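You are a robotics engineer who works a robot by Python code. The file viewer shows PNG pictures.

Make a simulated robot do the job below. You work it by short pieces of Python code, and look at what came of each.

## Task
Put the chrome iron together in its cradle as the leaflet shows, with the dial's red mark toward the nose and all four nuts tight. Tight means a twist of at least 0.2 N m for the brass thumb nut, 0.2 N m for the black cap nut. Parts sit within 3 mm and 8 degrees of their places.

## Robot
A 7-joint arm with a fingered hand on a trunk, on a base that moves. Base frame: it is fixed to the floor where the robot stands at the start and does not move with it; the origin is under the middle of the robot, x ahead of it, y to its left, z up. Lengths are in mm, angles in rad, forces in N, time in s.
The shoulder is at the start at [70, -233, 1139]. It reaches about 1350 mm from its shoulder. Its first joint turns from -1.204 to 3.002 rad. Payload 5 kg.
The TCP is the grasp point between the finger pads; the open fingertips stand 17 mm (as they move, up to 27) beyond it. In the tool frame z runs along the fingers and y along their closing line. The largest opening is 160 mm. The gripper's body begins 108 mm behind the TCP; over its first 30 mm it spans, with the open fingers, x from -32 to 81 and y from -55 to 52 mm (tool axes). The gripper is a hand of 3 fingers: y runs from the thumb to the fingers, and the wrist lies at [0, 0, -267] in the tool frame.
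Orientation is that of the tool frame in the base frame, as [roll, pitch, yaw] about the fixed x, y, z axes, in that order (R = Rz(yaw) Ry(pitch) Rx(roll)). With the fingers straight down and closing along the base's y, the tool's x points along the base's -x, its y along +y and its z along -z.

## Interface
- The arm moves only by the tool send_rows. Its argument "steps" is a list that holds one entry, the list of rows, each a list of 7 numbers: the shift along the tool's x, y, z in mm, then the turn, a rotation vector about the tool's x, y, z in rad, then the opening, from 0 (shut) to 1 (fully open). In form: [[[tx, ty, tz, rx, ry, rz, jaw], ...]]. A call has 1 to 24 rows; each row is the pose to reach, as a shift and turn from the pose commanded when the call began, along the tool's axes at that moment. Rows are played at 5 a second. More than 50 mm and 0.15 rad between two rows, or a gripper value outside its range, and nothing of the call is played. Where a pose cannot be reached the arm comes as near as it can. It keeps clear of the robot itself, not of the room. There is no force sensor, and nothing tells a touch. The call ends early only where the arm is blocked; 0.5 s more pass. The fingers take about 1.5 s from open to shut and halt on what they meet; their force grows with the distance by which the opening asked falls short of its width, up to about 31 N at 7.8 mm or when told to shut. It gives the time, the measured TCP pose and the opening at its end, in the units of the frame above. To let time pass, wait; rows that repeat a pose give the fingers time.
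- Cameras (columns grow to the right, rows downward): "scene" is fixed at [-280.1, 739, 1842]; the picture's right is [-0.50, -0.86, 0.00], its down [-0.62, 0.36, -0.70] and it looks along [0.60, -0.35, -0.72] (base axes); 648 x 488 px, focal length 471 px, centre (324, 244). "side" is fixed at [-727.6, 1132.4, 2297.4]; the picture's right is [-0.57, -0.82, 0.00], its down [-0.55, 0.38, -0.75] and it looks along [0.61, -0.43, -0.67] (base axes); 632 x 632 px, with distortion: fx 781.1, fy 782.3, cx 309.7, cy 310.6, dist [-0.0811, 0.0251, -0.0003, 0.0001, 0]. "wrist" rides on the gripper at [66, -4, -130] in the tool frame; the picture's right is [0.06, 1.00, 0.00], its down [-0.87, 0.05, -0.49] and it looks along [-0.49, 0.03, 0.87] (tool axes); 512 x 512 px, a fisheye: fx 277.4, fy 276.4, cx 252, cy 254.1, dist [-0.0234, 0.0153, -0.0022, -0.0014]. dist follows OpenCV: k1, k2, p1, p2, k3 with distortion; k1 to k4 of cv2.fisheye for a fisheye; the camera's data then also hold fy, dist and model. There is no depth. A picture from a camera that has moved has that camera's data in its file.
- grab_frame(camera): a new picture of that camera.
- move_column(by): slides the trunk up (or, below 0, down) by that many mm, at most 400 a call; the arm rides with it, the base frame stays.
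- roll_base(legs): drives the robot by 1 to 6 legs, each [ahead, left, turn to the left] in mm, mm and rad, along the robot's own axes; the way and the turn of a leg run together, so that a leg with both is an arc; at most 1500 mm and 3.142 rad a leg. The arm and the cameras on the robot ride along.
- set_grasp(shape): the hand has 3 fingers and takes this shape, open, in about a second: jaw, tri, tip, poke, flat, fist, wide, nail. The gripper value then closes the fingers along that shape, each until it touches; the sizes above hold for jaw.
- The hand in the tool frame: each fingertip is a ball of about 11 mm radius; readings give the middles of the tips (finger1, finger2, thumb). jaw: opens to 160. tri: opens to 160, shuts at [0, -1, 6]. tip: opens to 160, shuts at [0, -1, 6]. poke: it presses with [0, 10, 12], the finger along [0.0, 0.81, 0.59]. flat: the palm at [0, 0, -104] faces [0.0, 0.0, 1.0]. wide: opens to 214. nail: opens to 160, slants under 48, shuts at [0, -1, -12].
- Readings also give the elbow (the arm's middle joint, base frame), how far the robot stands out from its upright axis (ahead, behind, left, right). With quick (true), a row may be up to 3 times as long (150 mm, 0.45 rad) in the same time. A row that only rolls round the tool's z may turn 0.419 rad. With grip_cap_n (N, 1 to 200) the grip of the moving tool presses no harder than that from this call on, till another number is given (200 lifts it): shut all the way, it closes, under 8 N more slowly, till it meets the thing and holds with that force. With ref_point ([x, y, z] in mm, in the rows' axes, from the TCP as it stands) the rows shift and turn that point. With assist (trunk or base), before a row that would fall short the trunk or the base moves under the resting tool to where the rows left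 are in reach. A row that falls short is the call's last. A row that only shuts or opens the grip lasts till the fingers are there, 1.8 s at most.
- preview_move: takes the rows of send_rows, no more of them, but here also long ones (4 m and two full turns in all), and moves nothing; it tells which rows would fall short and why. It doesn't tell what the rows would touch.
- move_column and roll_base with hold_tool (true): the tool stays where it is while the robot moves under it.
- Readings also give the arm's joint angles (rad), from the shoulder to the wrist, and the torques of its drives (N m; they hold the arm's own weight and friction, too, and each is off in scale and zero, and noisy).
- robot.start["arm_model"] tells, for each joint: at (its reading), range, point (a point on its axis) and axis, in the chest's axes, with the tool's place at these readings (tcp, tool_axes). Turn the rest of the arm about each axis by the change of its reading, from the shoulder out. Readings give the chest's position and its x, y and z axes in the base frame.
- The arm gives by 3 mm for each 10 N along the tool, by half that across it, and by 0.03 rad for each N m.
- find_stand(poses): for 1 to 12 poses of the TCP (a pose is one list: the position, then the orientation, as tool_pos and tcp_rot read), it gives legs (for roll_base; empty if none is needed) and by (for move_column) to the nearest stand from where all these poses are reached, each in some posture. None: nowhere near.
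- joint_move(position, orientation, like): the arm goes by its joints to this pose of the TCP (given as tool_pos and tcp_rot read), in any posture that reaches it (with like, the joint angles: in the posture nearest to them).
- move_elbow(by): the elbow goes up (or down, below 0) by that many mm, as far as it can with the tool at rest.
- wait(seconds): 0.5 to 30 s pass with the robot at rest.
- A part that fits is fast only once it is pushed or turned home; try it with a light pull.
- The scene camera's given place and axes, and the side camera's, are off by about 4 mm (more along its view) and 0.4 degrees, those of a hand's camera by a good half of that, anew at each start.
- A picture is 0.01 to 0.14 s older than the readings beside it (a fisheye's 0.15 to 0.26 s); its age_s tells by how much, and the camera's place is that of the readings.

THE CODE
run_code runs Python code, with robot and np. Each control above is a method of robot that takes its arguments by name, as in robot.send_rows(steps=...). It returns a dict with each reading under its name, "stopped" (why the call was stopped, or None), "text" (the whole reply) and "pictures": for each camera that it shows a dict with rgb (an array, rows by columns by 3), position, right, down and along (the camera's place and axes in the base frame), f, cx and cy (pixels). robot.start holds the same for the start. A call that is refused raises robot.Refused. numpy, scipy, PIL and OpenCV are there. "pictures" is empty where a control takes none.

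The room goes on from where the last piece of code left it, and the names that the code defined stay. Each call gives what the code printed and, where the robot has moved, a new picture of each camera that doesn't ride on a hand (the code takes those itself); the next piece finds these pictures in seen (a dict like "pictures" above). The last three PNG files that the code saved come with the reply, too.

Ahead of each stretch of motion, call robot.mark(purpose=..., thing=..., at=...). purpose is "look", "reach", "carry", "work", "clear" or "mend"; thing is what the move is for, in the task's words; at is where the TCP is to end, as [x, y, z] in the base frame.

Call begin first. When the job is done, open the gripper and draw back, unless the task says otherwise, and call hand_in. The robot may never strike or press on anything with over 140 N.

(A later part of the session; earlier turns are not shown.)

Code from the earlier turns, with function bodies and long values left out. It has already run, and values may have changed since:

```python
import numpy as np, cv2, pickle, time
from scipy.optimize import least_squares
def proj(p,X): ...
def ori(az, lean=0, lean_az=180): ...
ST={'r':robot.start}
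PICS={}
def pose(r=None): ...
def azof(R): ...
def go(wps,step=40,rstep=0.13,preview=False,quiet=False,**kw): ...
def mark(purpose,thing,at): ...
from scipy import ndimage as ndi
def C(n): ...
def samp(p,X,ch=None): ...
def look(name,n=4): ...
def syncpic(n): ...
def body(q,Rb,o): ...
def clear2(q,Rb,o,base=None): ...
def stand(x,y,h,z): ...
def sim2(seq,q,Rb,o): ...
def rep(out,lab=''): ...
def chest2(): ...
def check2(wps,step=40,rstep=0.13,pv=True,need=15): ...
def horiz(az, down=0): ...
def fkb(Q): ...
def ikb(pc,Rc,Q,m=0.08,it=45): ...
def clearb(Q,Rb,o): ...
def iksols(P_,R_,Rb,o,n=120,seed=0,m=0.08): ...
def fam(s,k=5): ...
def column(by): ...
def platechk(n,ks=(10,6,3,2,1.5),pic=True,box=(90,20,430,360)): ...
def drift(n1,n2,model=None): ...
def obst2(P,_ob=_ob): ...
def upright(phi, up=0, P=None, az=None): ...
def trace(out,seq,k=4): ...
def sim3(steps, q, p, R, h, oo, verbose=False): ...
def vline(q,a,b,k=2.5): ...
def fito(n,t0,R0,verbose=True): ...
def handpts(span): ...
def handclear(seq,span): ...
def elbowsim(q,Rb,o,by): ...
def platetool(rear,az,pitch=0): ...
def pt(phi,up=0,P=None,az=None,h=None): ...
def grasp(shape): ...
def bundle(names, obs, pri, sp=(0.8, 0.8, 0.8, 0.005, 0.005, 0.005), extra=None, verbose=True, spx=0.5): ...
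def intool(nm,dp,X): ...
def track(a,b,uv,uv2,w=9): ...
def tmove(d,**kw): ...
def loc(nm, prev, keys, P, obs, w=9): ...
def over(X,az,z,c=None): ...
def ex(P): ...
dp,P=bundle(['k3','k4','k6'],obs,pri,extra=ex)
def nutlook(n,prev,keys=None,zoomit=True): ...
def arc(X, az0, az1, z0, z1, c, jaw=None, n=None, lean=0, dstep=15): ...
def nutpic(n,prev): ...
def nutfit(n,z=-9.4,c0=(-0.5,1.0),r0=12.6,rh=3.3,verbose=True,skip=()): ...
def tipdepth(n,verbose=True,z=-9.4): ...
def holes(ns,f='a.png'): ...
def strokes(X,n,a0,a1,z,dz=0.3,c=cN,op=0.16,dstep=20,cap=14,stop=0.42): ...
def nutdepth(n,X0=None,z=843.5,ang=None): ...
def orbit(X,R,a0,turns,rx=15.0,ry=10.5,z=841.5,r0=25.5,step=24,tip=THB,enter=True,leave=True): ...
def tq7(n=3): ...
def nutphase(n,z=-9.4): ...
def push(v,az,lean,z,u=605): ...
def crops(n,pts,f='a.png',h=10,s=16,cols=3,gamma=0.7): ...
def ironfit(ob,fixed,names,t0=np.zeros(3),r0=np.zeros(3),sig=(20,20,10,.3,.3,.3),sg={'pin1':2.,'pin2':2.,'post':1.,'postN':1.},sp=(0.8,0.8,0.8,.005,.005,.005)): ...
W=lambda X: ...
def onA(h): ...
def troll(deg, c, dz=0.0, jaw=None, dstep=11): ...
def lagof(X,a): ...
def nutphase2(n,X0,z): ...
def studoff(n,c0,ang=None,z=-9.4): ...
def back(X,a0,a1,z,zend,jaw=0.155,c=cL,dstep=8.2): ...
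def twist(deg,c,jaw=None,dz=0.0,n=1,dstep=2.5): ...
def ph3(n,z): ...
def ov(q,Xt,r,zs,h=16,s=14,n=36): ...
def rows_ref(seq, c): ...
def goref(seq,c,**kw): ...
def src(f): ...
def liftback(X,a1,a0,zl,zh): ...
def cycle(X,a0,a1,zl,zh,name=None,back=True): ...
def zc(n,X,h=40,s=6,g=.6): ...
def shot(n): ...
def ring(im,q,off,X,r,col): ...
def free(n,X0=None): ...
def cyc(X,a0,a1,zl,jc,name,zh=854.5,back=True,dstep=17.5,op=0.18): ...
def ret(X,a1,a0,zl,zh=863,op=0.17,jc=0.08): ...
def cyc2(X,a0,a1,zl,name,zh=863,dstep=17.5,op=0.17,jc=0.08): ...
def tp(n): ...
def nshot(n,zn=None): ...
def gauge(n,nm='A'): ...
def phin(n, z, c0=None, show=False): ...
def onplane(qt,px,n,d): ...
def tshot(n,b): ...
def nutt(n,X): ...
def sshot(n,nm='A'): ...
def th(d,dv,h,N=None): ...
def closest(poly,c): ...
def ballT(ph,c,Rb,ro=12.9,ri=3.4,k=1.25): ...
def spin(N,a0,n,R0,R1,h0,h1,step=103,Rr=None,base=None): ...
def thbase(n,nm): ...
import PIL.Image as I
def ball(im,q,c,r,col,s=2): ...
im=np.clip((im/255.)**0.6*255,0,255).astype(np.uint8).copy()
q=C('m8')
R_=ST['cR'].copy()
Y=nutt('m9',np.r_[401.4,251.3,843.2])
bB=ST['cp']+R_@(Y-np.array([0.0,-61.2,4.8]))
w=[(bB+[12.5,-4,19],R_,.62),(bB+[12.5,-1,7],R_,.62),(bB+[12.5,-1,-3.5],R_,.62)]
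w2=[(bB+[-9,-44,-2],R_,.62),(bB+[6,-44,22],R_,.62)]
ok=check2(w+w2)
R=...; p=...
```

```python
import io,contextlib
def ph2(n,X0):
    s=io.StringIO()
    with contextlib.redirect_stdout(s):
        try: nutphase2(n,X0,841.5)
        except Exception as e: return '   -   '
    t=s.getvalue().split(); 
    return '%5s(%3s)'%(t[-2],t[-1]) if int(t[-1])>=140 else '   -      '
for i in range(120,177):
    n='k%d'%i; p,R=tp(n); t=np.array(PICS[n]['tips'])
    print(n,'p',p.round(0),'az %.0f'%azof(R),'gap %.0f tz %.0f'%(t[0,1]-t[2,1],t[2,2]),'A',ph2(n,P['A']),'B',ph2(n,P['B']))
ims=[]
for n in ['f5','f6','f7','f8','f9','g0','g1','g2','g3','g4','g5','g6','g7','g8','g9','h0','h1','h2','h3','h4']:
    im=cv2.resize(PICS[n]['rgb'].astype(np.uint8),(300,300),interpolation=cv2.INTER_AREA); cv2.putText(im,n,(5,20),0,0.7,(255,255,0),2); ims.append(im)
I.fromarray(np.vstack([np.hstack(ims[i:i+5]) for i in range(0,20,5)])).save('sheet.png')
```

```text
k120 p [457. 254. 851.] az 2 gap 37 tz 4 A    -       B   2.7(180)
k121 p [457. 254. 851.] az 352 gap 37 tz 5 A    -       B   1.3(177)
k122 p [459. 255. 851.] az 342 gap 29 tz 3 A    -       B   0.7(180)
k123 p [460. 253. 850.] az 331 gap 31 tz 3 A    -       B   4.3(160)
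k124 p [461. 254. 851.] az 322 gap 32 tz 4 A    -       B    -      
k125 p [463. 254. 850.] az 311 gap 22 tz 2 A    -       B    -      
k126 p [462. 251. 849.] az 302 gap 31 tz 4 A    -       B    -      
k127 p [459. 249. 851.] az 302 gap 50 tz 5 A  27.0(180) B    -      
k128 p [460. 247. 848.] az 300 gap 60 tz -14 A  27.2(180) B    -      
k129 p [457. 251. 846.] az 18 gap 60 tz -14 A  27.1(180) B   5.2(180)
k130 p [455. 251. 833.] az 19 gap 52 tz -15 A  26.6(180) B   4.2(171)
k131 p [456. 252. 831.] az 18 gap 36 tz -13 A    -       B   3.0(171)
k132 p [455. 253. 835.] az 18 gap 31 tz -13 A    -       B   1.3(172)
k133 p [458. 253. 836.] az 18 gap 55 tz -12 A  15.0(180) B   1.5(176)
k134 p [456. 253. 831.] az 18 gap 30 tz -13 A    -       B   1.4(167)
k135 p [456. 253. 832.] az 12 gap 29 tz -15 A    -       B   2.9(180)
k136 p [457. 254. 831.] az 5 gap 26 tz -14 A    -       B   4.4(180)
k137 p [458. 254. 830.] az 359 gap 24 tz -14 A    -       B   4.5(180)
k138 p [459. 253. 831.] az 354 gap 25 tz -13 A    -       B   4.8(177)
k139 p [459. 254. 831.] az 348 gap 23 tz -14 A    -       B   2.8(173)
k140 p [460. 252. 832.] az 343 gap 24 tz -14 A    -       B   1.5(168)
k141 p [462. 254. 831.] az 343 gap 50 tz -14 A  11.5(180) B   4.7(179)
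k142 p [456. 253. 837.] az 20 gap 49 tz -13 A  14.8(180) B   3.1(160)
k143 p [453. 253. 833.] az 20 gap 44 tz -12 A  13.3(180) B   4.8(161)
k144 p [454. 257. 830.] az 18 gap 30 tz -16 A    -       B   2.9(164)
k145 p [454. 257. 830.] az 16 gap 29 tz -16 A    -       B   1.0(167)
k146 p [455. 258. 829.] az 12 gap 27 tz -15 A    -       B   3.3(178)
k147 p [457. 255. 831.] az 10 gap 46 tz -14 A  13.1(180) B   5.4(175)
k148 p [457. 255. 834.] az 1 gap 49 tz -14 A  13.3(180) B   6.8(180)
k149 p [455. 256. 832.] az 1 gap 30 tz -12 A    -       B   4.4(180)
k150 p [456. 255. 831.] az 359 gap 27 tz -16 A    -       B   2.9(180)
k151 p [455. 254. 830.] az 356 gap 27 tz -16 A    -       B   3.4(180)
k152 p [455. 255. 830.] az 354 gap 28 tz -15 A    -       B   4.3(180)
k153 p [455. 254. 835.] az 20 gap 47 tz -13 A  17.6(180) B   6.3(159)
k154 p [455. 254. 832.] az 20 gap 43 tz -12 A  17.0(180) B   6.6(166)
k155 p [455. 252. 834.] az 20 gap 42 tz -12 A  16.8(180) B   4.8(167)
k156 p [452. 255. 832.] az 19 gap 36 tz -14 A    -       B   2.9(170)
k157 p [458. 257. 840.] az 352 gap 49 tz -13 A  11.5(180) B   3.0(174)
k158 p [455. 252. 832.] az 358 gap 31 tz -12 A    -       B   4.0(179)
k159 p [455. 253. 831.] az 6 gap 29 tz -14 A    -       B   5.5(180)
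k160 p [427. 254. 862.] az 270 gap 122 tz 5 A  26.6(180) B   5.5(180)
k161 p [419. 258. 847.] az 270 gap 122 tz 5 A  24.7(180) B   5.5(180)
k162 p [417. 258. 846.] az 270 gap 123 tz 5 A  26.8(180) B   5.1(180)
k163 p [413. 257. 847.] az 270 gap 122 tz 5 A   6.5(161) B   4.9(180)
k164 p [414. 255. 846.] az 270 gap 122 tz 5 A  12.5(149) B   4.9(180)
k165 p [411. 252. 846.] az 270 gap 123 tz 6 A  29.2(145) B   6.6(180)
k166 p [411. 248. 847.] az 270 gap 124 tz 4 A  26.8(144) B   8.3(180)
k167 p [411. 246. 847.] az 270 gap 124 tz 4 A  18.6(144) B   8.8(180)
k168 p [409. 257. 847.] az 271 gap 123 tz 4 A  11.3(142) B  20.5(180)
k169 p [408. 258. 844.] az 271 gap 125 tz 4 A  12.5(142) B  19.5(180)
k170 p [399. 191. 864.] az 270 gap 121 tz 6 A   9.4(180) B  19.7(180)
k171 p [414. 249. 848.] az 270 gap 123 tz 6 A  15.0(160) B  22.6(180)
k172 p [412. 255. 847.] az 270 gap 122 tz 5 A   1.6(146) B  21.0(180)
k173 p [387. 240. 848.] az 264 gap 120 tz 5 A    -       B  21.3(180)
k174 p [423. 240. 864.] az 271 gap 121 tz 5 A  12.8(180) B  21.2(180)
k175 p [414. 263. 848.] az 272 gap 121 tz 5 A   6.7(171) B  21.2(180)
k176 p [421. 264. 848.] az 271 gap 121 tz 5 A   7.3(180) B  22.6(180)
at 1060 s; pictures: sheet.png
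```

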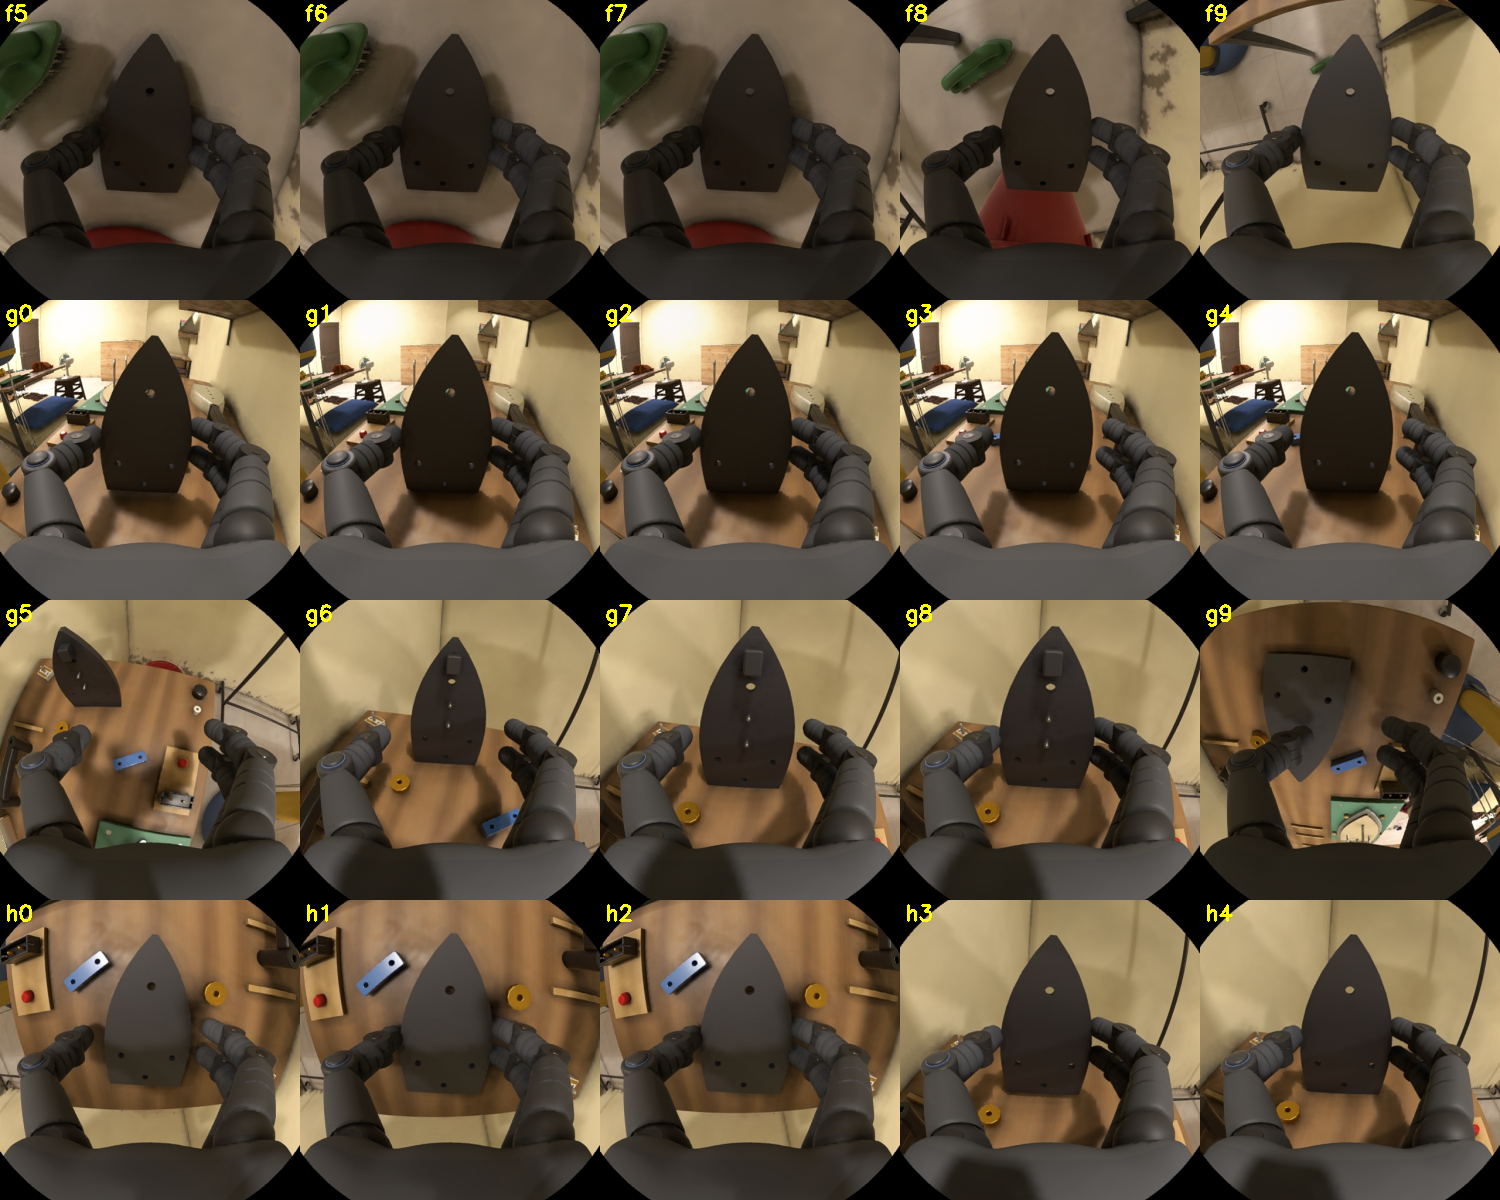

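```python
def resB(n,X0):
    syncpic(n); R_=ST['cR'].copy(); Y=nutt(n,np.r_[X0[:2],843.2]); return ST['cp']+R_@(Y-np.array([0.0,-61.2,4.8])),R_
bB,R_=resB('m10',[398.6,250]); print(bB,ST['cp']-bB)
cyc=[(24,-8,21),(21,11,14),(16,8,1),(11,-7,-1),(-3,-22,0),(-2,-34,20)]
w=[(bB+c,R_,.62) for c in cyc+cyc]+[(bB+[6,-44,22],R_,.62)]
mark('work','brass thumb nut (near)',w[-1][0])
r=goref(w,np.zeros(3),quick=True)
look('u1',3); print(pose()[0]-ST['cp'],azof(pose()[1]),ST['r']['fingertips'],ST['r']['joint torques'])
nutphase2('u1',P['B'],841.5); print(gauge('u1','B')[0])
I.fromarray(PICS['u1']['rgb'].astype(np.uint8)).resize((1024,1024),I.LANCZOS).save('u1.png')
```

```text
[337.51 258.27 846.54] [  7.23 -42.54  19.26]
[ 2.01 -0.67  2.86] 262.0809512319828 [[14.9, 59.5, 5.2], [-14.8, 60.4, 6.8], [1.0, -62.5, 5.1]] [11.38, 36.83, 6.83, 0.9, -0.08, -0.03, 0.21]
u1 centre [400.66 251.12] apothem 12.65 world vertex 7.0 180
-0.007794069170601678
at 1063 s; pictures: scene, side, u1.png
```

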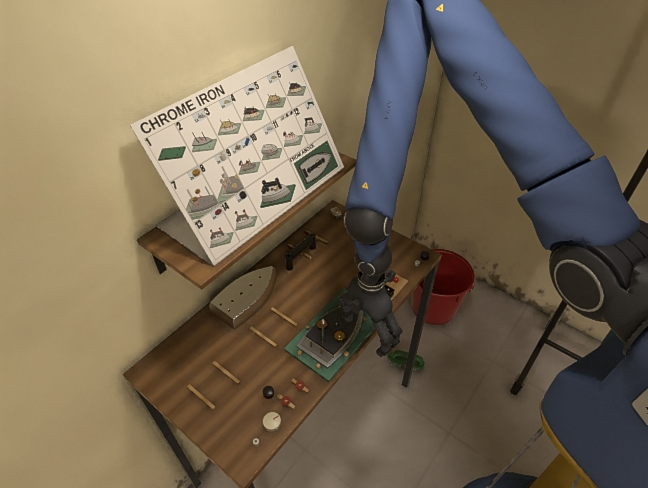

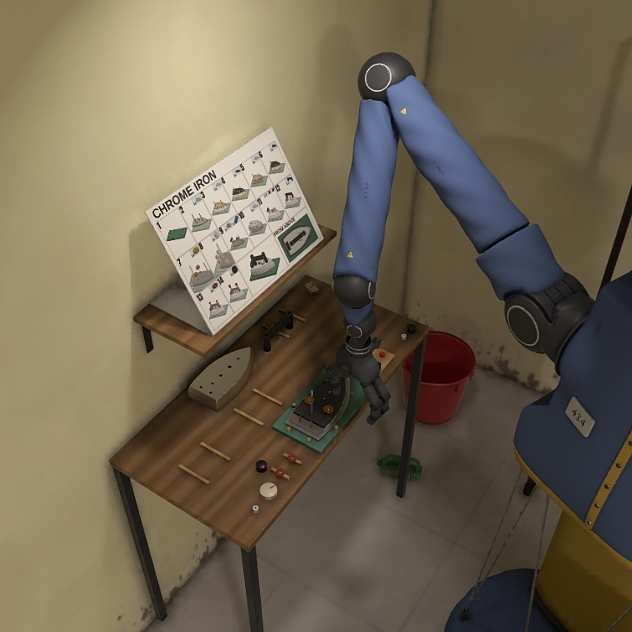

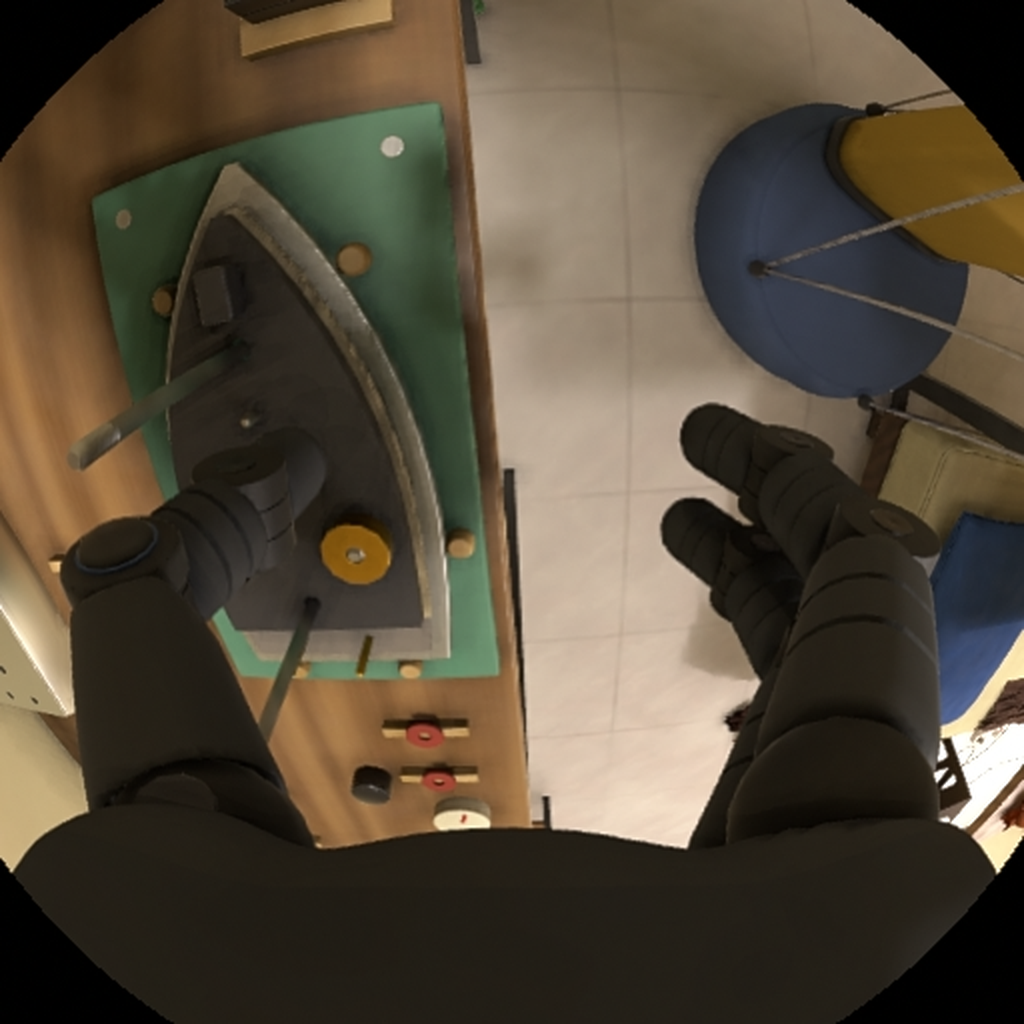

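```python
bB,R_=resB('u1',[400.7,251.1]); print(bB,ST['cp']-bB)
w=[(bB+c,R_,.62) for c in [(24,-8,21),(21,11,14),(14,10,0),(8,-6,-3),(7,-44,2),(10,-44,22)]]
mark('work','brass thumb nut (near)',w[-1][0])
r=goref(w,np.zeros(3),quick=True)
look('u2',3); print(pose()[0]-ST['cp'],azof(pose()[1]),ST['r']['fingertips'],ST['r']['joint torques'])
nutphase2('u2',P['B'],841.5); print(gauge('u2','B')[0])
I.fromarray(PICS['u2']['rgb'].astype(np.uint8)).resize((1024,1024),I.LANCZOS).save('u2.png')
```

```text
[339.65 259.38 846.54] [  5.87 -45.78  24.86]
[-2.51 -0.37 -3.04] 261.90906389344354 [[14.9, 59.5, 5.2], [-14.8, 60.4, 6.8], [-0.1, -60.9, 5.5]] [11.76, 36.91, 7.3, 0.51, -0.09, 0.04, 0.15]
u2 centre [399.45 250.31] apothem 12.62 world vertex 9.6 180
-0.1943057398913153
at 1065 s; pictures: scene, side, u2.png
```

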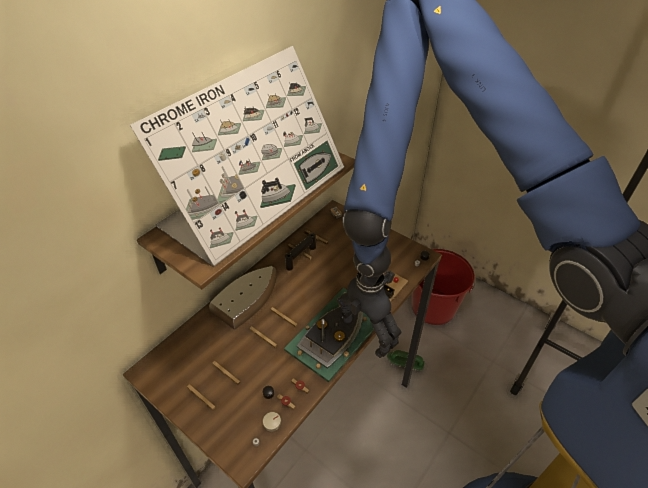

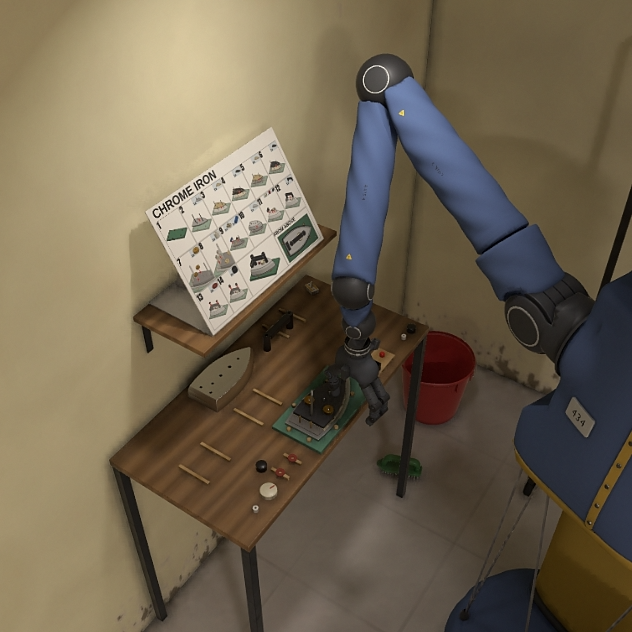

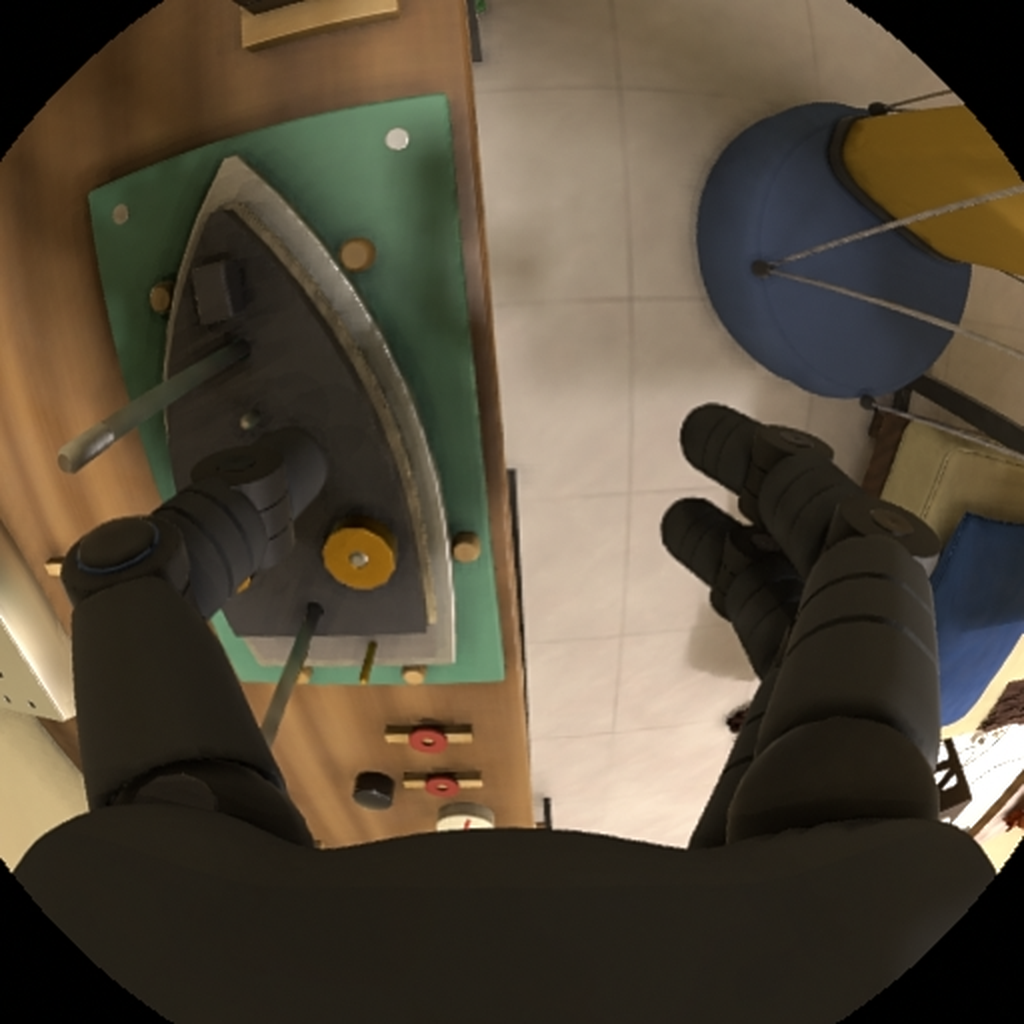

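```python
def rect(n,z=828,s=3,u0=370,u1=490,v0=100,v1=330):
    U_,V_=np.meshgrid(np.arange(u0,u1,1/s),np.arange(v0,v1,1/s)); X=np.dstack([U_,V_,U_*0+z]); return samp(C(n),X).astype(np.float32)
def edgefit(n,pts,nrm,z,sign,rng=3.5):
    q=C(n); ts=np.linspace(-rng,rng,57); X=np.zeros((len(pts),len(ts),3)); X[...,:2]=pts[:,None]+ts[None,:,None]*nrm[:,None]; X[...,2]=z
    y=np.log(samp(q,X).astype(float).mean(-1)+5); g=sign*ndi.gaussian_filter1d(y,4,axis=1,order=1); k=g.argmax(1); return ts[k],g.max(1)
def ironang(n):
    # rear edge of the plate
    us=np.arange(394,462,1.0); pts=np.c_[us,us*0+296.]; t,g=edgefit(n,pts,np.tile([0,1.],(len(us),1)),830.3,1,rng=6)
    ok=g>0.5*np.percentile(g,75); s=least_squares(lambda x:(x[0]+x[1]*(us-428)-t)[ok],[np.median(t[ok]),0],loss='cauchy',f_scale=0.2)
    return 296+s.x[0],np.degrees(s.x[1]),(abs(s.fun)<0.4).sum()
for n in ['k157','k170','k174','k176','m2','m4','m6','m7','m9','m10','u1','u2']: print(n,np.round(ironang(n),2),ph2(n,P['A']),ph2(n,P['B']))
I.fromarray(np.hstack([np.clip(255*(rect(n)/255)**.6,0,255).astype(np.uint8) for n in ['m4','m7','u1','u2']])).save('r.png')
```

```text
k157 [296.81  -0.42  38.  ]  11.5(180)   3.0(174)
k170 [295.7   -0.79  57.  ]   9.4(180)  19.7(180)
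k174 [295.5   0.   55. ]  12.8(180)  21.2(180)
k176 [294.13   0.46  39.  ]   7.3(180)  22.6(180)
m2 [295.18   0.14  56.  ]  13.3(180)  22.7(180)
m4 [293.58  -1.07  49.  ]   9.4(180)  20.6(180)
m6 [295.73  -0.71  17.  ]   8.8(151)  19.2(145)
m7 [294.99   0.25  61.  ]    -        13.3(180)
m9 [296.04  -0.39  53.  ]    -        14.7(180)
m10 [295.05   0.4   54.  ]    -        24.7(180)
u1 [296.28   0.36  59.  ]    -         7.0(180)
u2 [295.72   0.39  56.  ]    -         9.6(180)
at 1065 s; pictures: r.png
```

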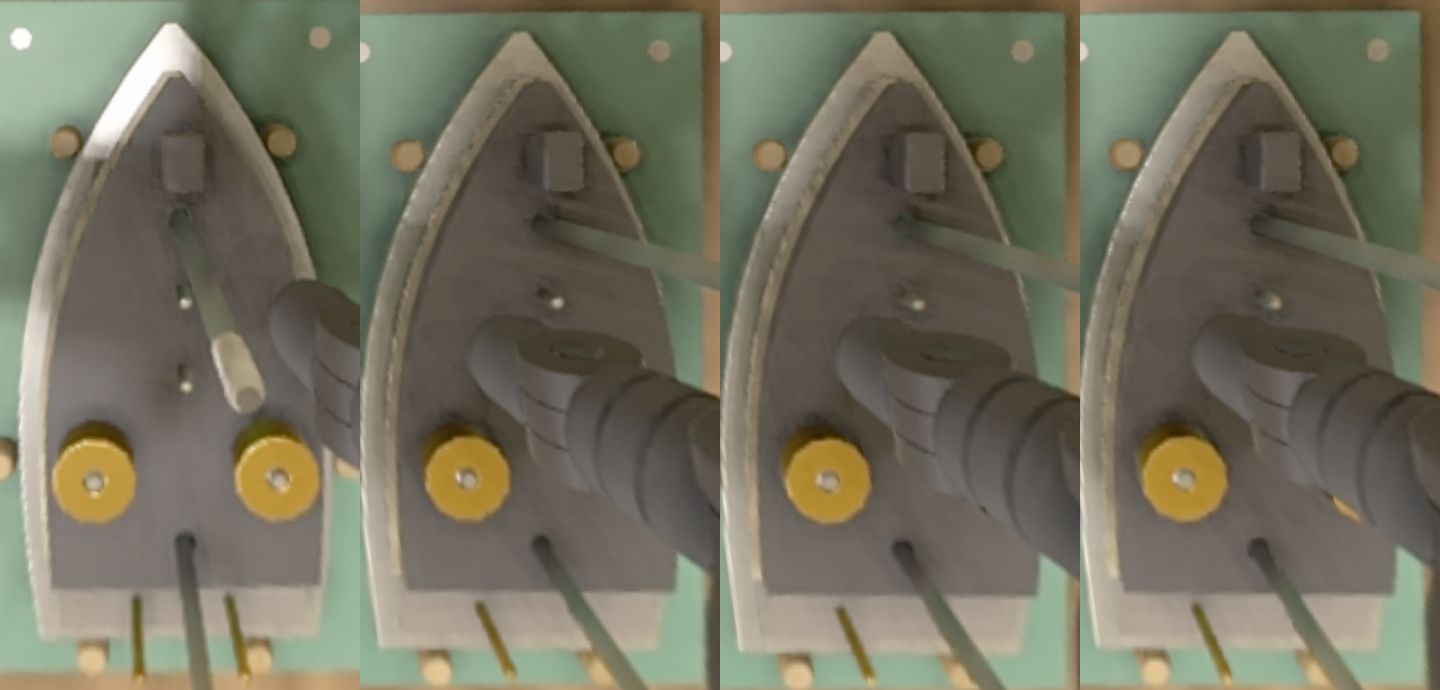

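```python
syncpic('u2'); Bw=ST['cp']+ST['cR']@nutt('u2',np.r_[399.5,250.3,843.2]); print(Bw)
cN=np.array([0,3.,0])
p1,R1=over(Bw,287,869,cN)
w=[(np.r_[372,228,869],ori(272),.5),(p1,R1,.2)]
print(check2(w+arc(Bw,287,215,848,848,cN,0.)))
mark('reach','brass thumb nut (near)',np.r_[p1[:2],848])
grasp('jaw')
go(w,quiet=True)
look('u3',2); print(pose()[0]-ST['cp'],azof(pose()[1]),ST['r']['fingertips'],ST['r']['joint torques'],nutt('u3',Bw))
I.fromarray(PICS['u3']['rgb'].astype(np.uint8)).resize((1024,1024),I.LANCZOS).save('u3.png')
```

```text
[399.07 250.08 841.7 ]
sim q [-0.11  2.09 -0.67  2.37 -0.66 -0.1   1.13] elb [ 451.   -7. 1546.] err 0.0 {'studs': 27} margin 0.04 j4
15 rows: every row is in reach
True
[[14.9, 89.6, 7.2], [-15.2, 90.0, 5.9], [-0.3, -90.0, 6.1]] 159.3
[0.87 0.82 0.6 ] 287.00461532017357 [[14.6, 27.0, 5.8], [-15.5, 26.2, 6.2], [0.0, -31.9, 5.6]] [15.14, 38.73, 8.41, -0.93, -0.01, -0.06, 0.23] [ 0.65  3.85 27.91]
at 1068 s; pictures: scene, side, u3.png
```

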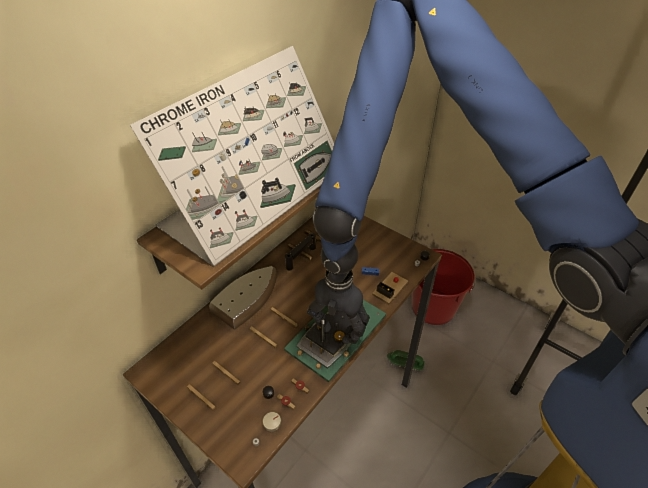

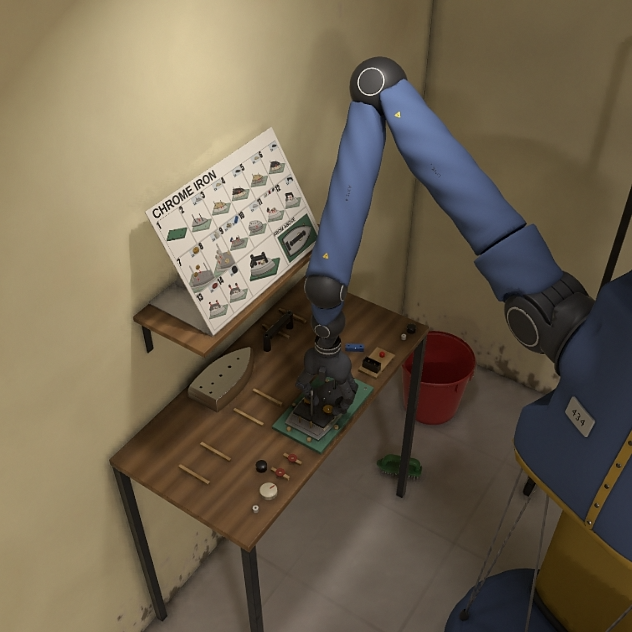

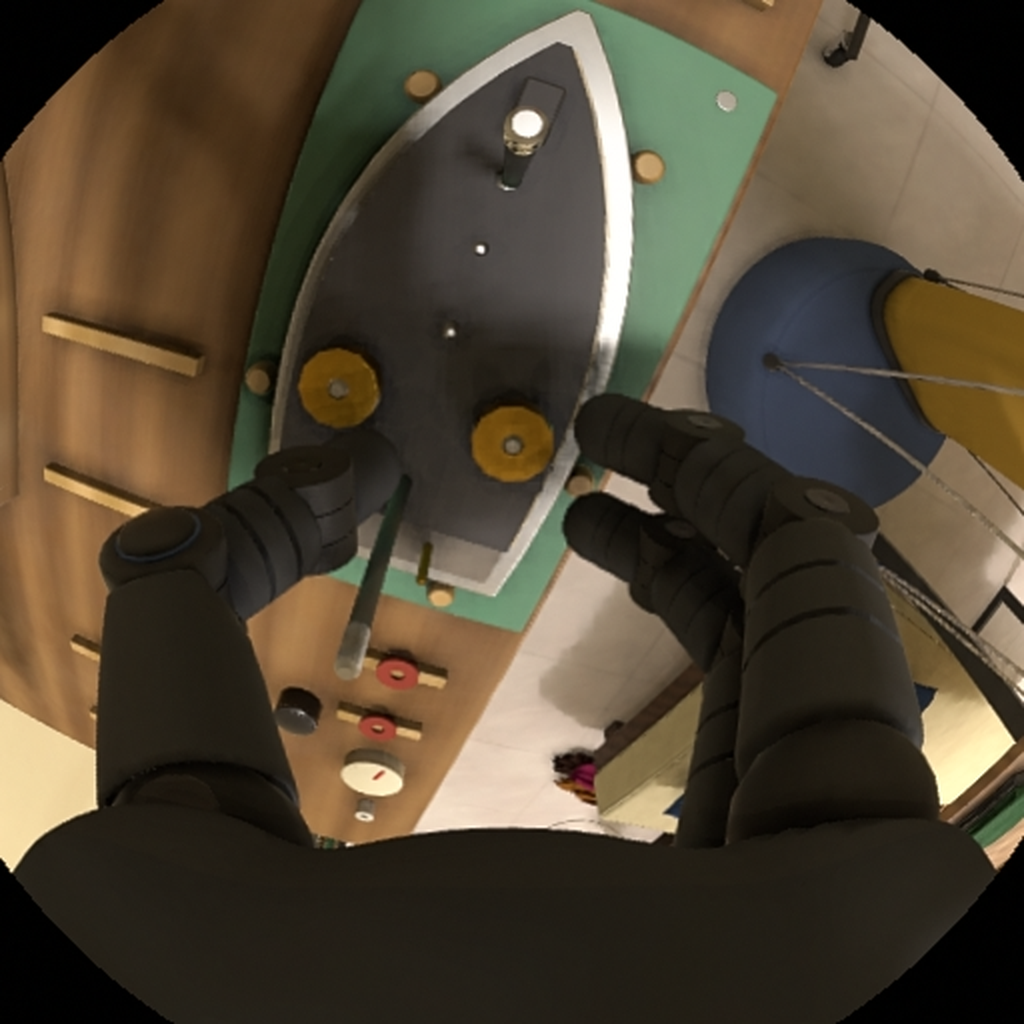

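```python
print(ironang('u3'),ph2('u3',P['A']),ph2('u3',P['B']))
syncpic('u3'); Bw=ST['cp']+ST['cR']@nutt('u3',Bw); az=azof(ST['cR'])
p1,R1=over(Bw,az,849,cN)
go([(np.r_[p1[:2],858],R1,.2),(p1,R1,.2)],quiet=True); print(pose()[0]-ST['cp'],ST['r']['fingertips'],ST['r']['joint torques'])
mark('work','brass thumb nut (near)',p1)
go([(None,None,0.)],quiet=True)
im=sshot('u4','B'); print(ST['r']['fingertips'],ST['r']['opening'],ST['r']['joint torques'])
I.fromarray(im).resize((800,800)).save('u4.png')
```

```text
(np.float64(295.3951093678074), np.float64(0.0629108188237194), np.int64(25))  12.9(180)   7.2(180)
[ 2.61 -0.33  1.6 ] [[14.6, 27.8, 6.9], [-15.5, 26.2, 6.2], [0.4, -27.5, 4.9]] [12.34, 35.64, 7.0, 1.05, 0.24, 0.73, 0.18]
-- u4 dev [2.5 1.2 2.2] j7 0.16 lag 0.00 thumb [-0.1, -16.2, 4.6] nut [0.8 4.9] u4 az 287.0 centre [0.6 5. ] apo 12.42 tool 5.4 world 11.6 n 145 cost 0.47 worst 1.37
[[14.1, 27.7, 6.7], [-14.4, 20.9, 5.8], [-0.1, -16.2, 4.6]] 16.1 [11.59, 33.12, 5.47, 2.74, -0.1, 1.37, 0.16]
at 1071 s; pictures: scene, side, u4.png
```

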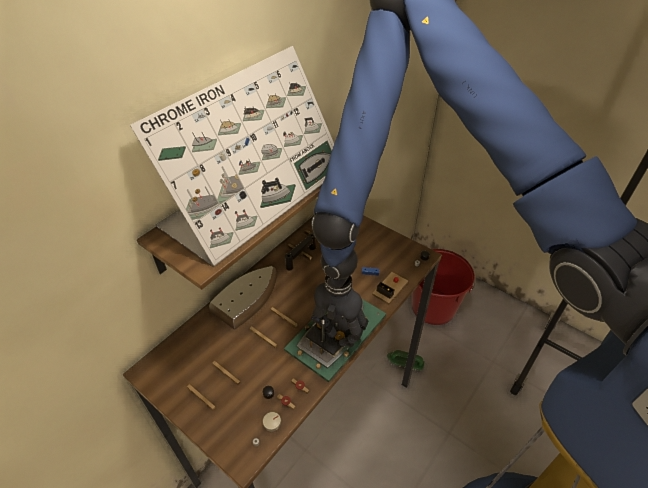

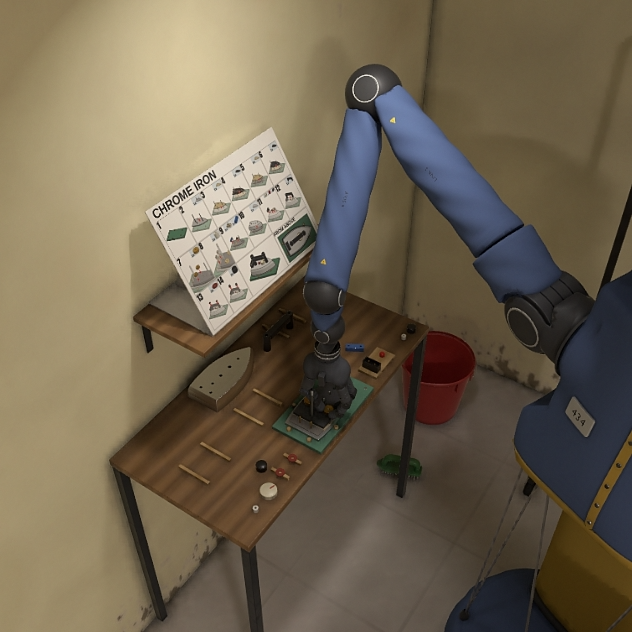

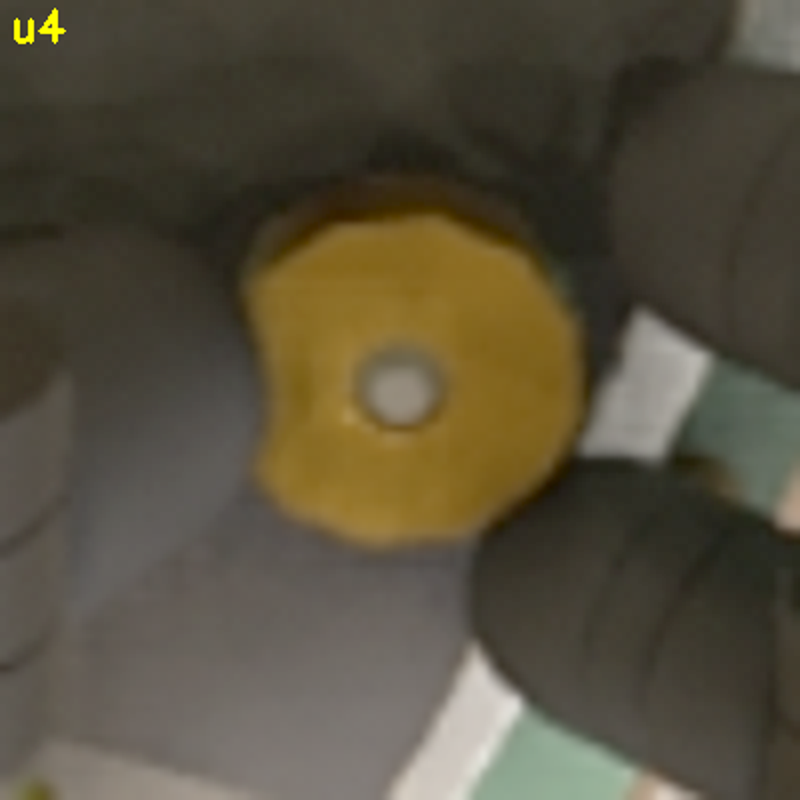

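```python
p1=ST['cp'].copy()
go([(p1+[-1.5,-0.5,4.5],None,0.),(p1+[-1.5,-0.5,4.6],None,0.),(p1+[-1.5,-0.5,0.5],None,0.)],quiet=True)
im=sshot('u5','B'); print(ST['r']['fingertips'],ST['r']['opening'],ST['r']['joint torques'],pose()[0])
I.fromarray(im).resize((800,800)).save('u5.png')
```

```text
-- u5 dev [7.7 3.9 3.8] j7 0.29 lag 0.23 thumb [0.6, -2.1, -0.5] nut [2.  9.5] u5 az 287.2 centre [2.  9.6] apo 12.07 tool 2.0 world 15.2 n 28 cost 0.14 worst 0.14
[[15.1, 19.7, 6.2], [-15.7, 16.5, 7.5], [0.6, -2.1, -0.5]] 8.4 [5.58, 30.19, -0.14, 9.7, -2.0, 4.67, 0.29] [408.32 254.36 853.3 ]
at 1073 s; pictures: scene, side, u5.png
```

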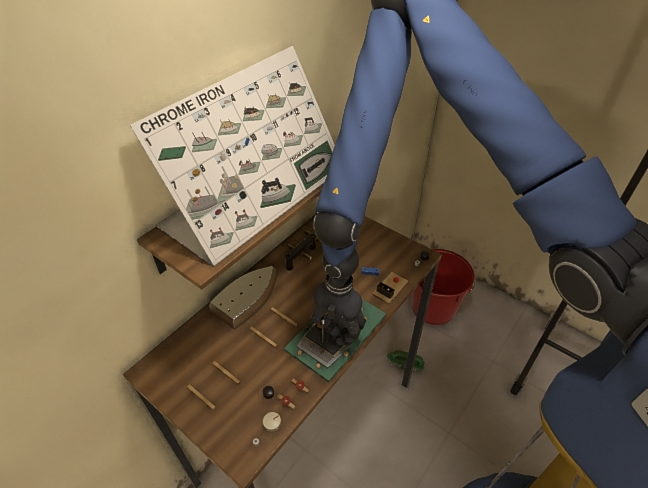

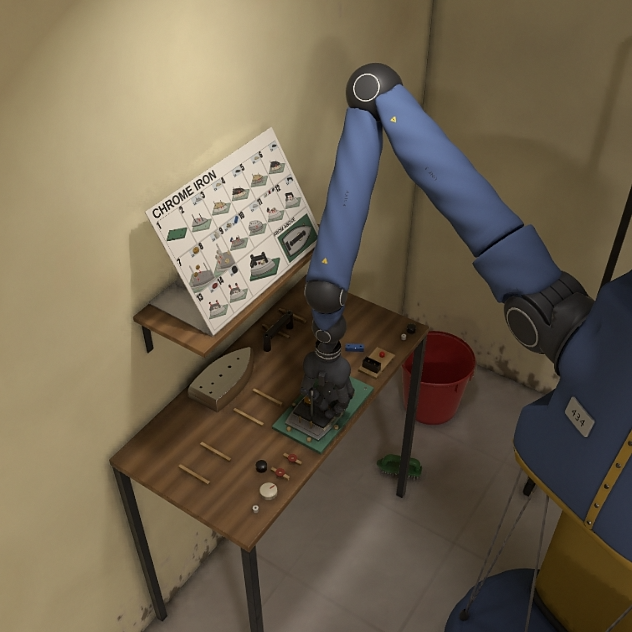

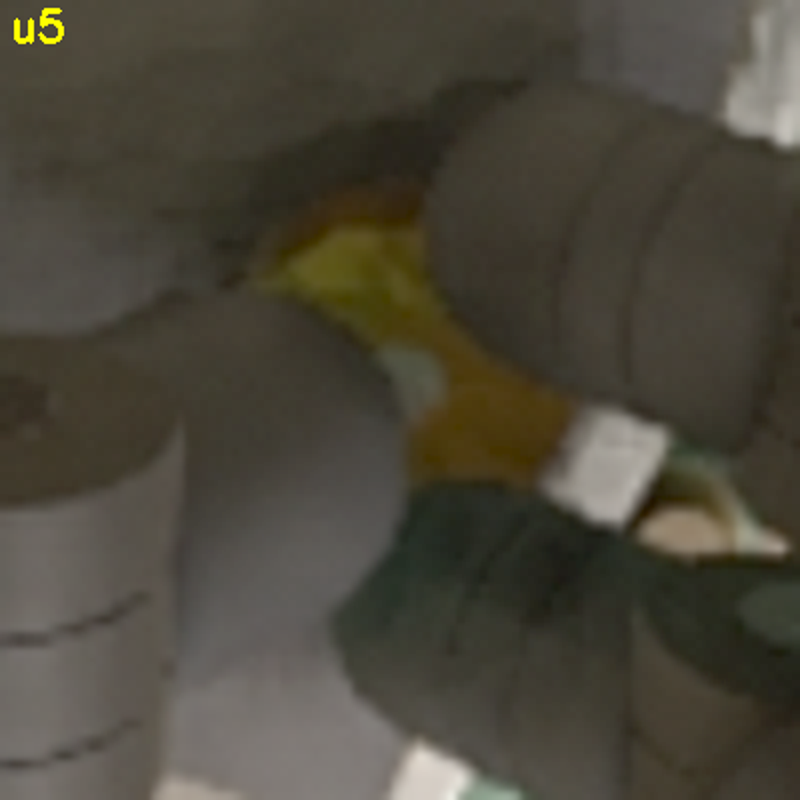

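```python
mark('clear','brass thumb nut (near)',ST['cp']+[0,0,20])
go([(None,None,0.22)],quiet=True); print(pose()[0]-ST['cp'],ST['r']['fingertips'])
R_=ori(262); bB=Bw-R_@np.array([0.0,-61.2,4.8])
go([(ST['cp']+[0,0,19],None,.22),(bB+[22,-6,23],R_,.62)],quiet=True)
look('u6',3); print(pose()[0]-ST['cp'],azof(pose()[1]),ST['r']['fingertips'],ST['r']['joint torques'])
print(ironang('u6'),ph2('u6',P['A']),ph2('u6',P['B']))
I.fromarray(PICS['u6']['rgb'].astype(np.uint8)).resize((1024,1024),I.LANCZOS).save('u6.png')
```

```text
[1.14 0.25 1.4 ] [[14.7, 28.5, 6.4], [-15.4, 27.6, 6.6], [0.2, -32.3, 5.6]]
[ 0.69 -1.87  0.4 ] 262.4247259090613 [[15.3, 59.2, 5.9], [-15.1, 60.2, 6.9], [0.4, -62.3, 5.0]] [14.18, 37.9, 7.78, -0.21, 0.03, -0.05, 0.17]
(np.float64(295.23266817101535), np.float64(-0.4657281027062304), np.int64(26))    -         9.7(180)
at 1076 s; pictures: scene, side, u6.png
```

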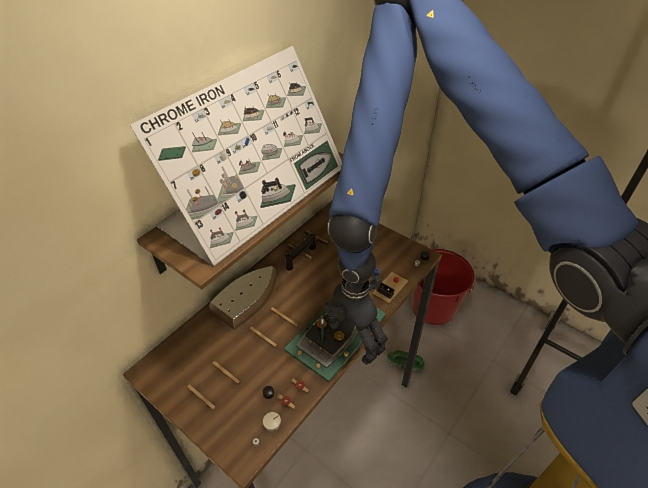

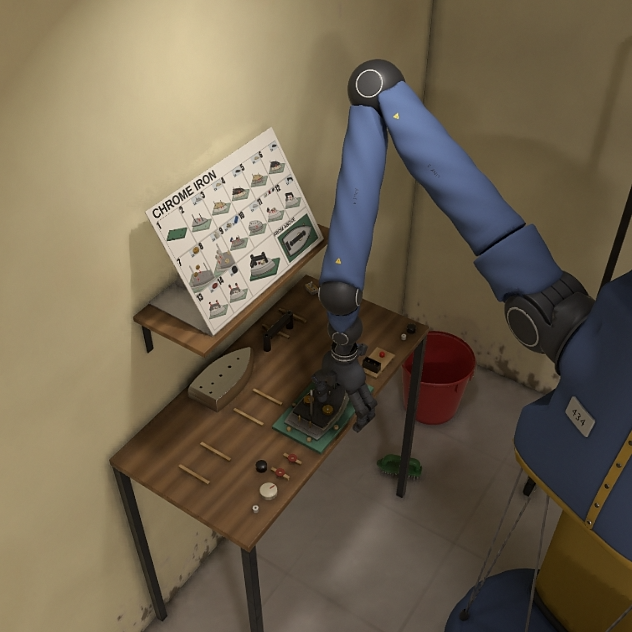

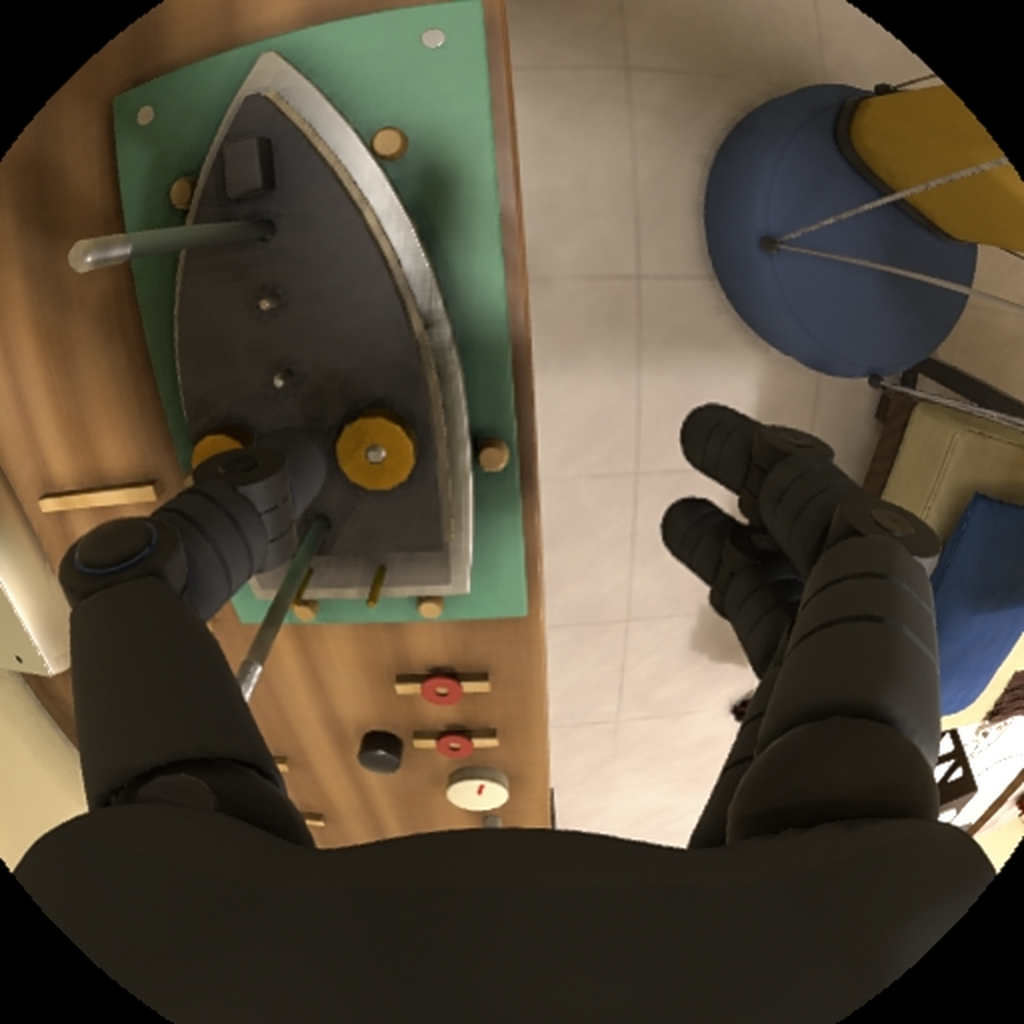

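```python
bB,R_=resB('u6',Bw); print(bB,ST['cp']-bB)
c1=[(21,11,14),(16,8,1),(11,-7,-1),(-3,-22,0),(-2,-34,20),(24,-8,21)]
c2=[(21,11,14),(14,8,-1),(9,-6,-3),(-4,-21,-2),(-2,-34,20)]
w=[(bB+c,R_,.62) for c in c1+c2]+[(bB+[30,-30,45],R_,.62)]
mark('work','brass thumb nut (near)',w[-1][0])
r=goref(w,np.zeros(3),quick=True)
look('u7',3); print(pose()[0]-ST['cp'],azof(pose()[1]),ST['r']['fingertips'],ST['r']['joint torques'])
print(ironang('u7'),ph2('u7',P['A']),ph2('u7',P['B']))
I.fromarray(PICS['u7']['rgb'].astype(np.uint8)).resize((1024,1024),I.LANCZOS).save('u7.png')
```

```text
[340.09 257.97 846.35] [21.23 -7.26 23.55]
[-0.64  1.67  0.65] 262.4247259090613 [[15.3, 59.2, 5.9], [-15.1, 60.2, 6.9], [0.8, -61.9, 4.2]] [13.54, 37.61, 6.64, -0.65, 0.03, -0.16, 0.06]
(np.float64(296.1009696551166), np.float64(0.4532911011830516), np.int64(59))    -         9.3(180)
at 1080 s; pictures: scene, side, u7.png
```

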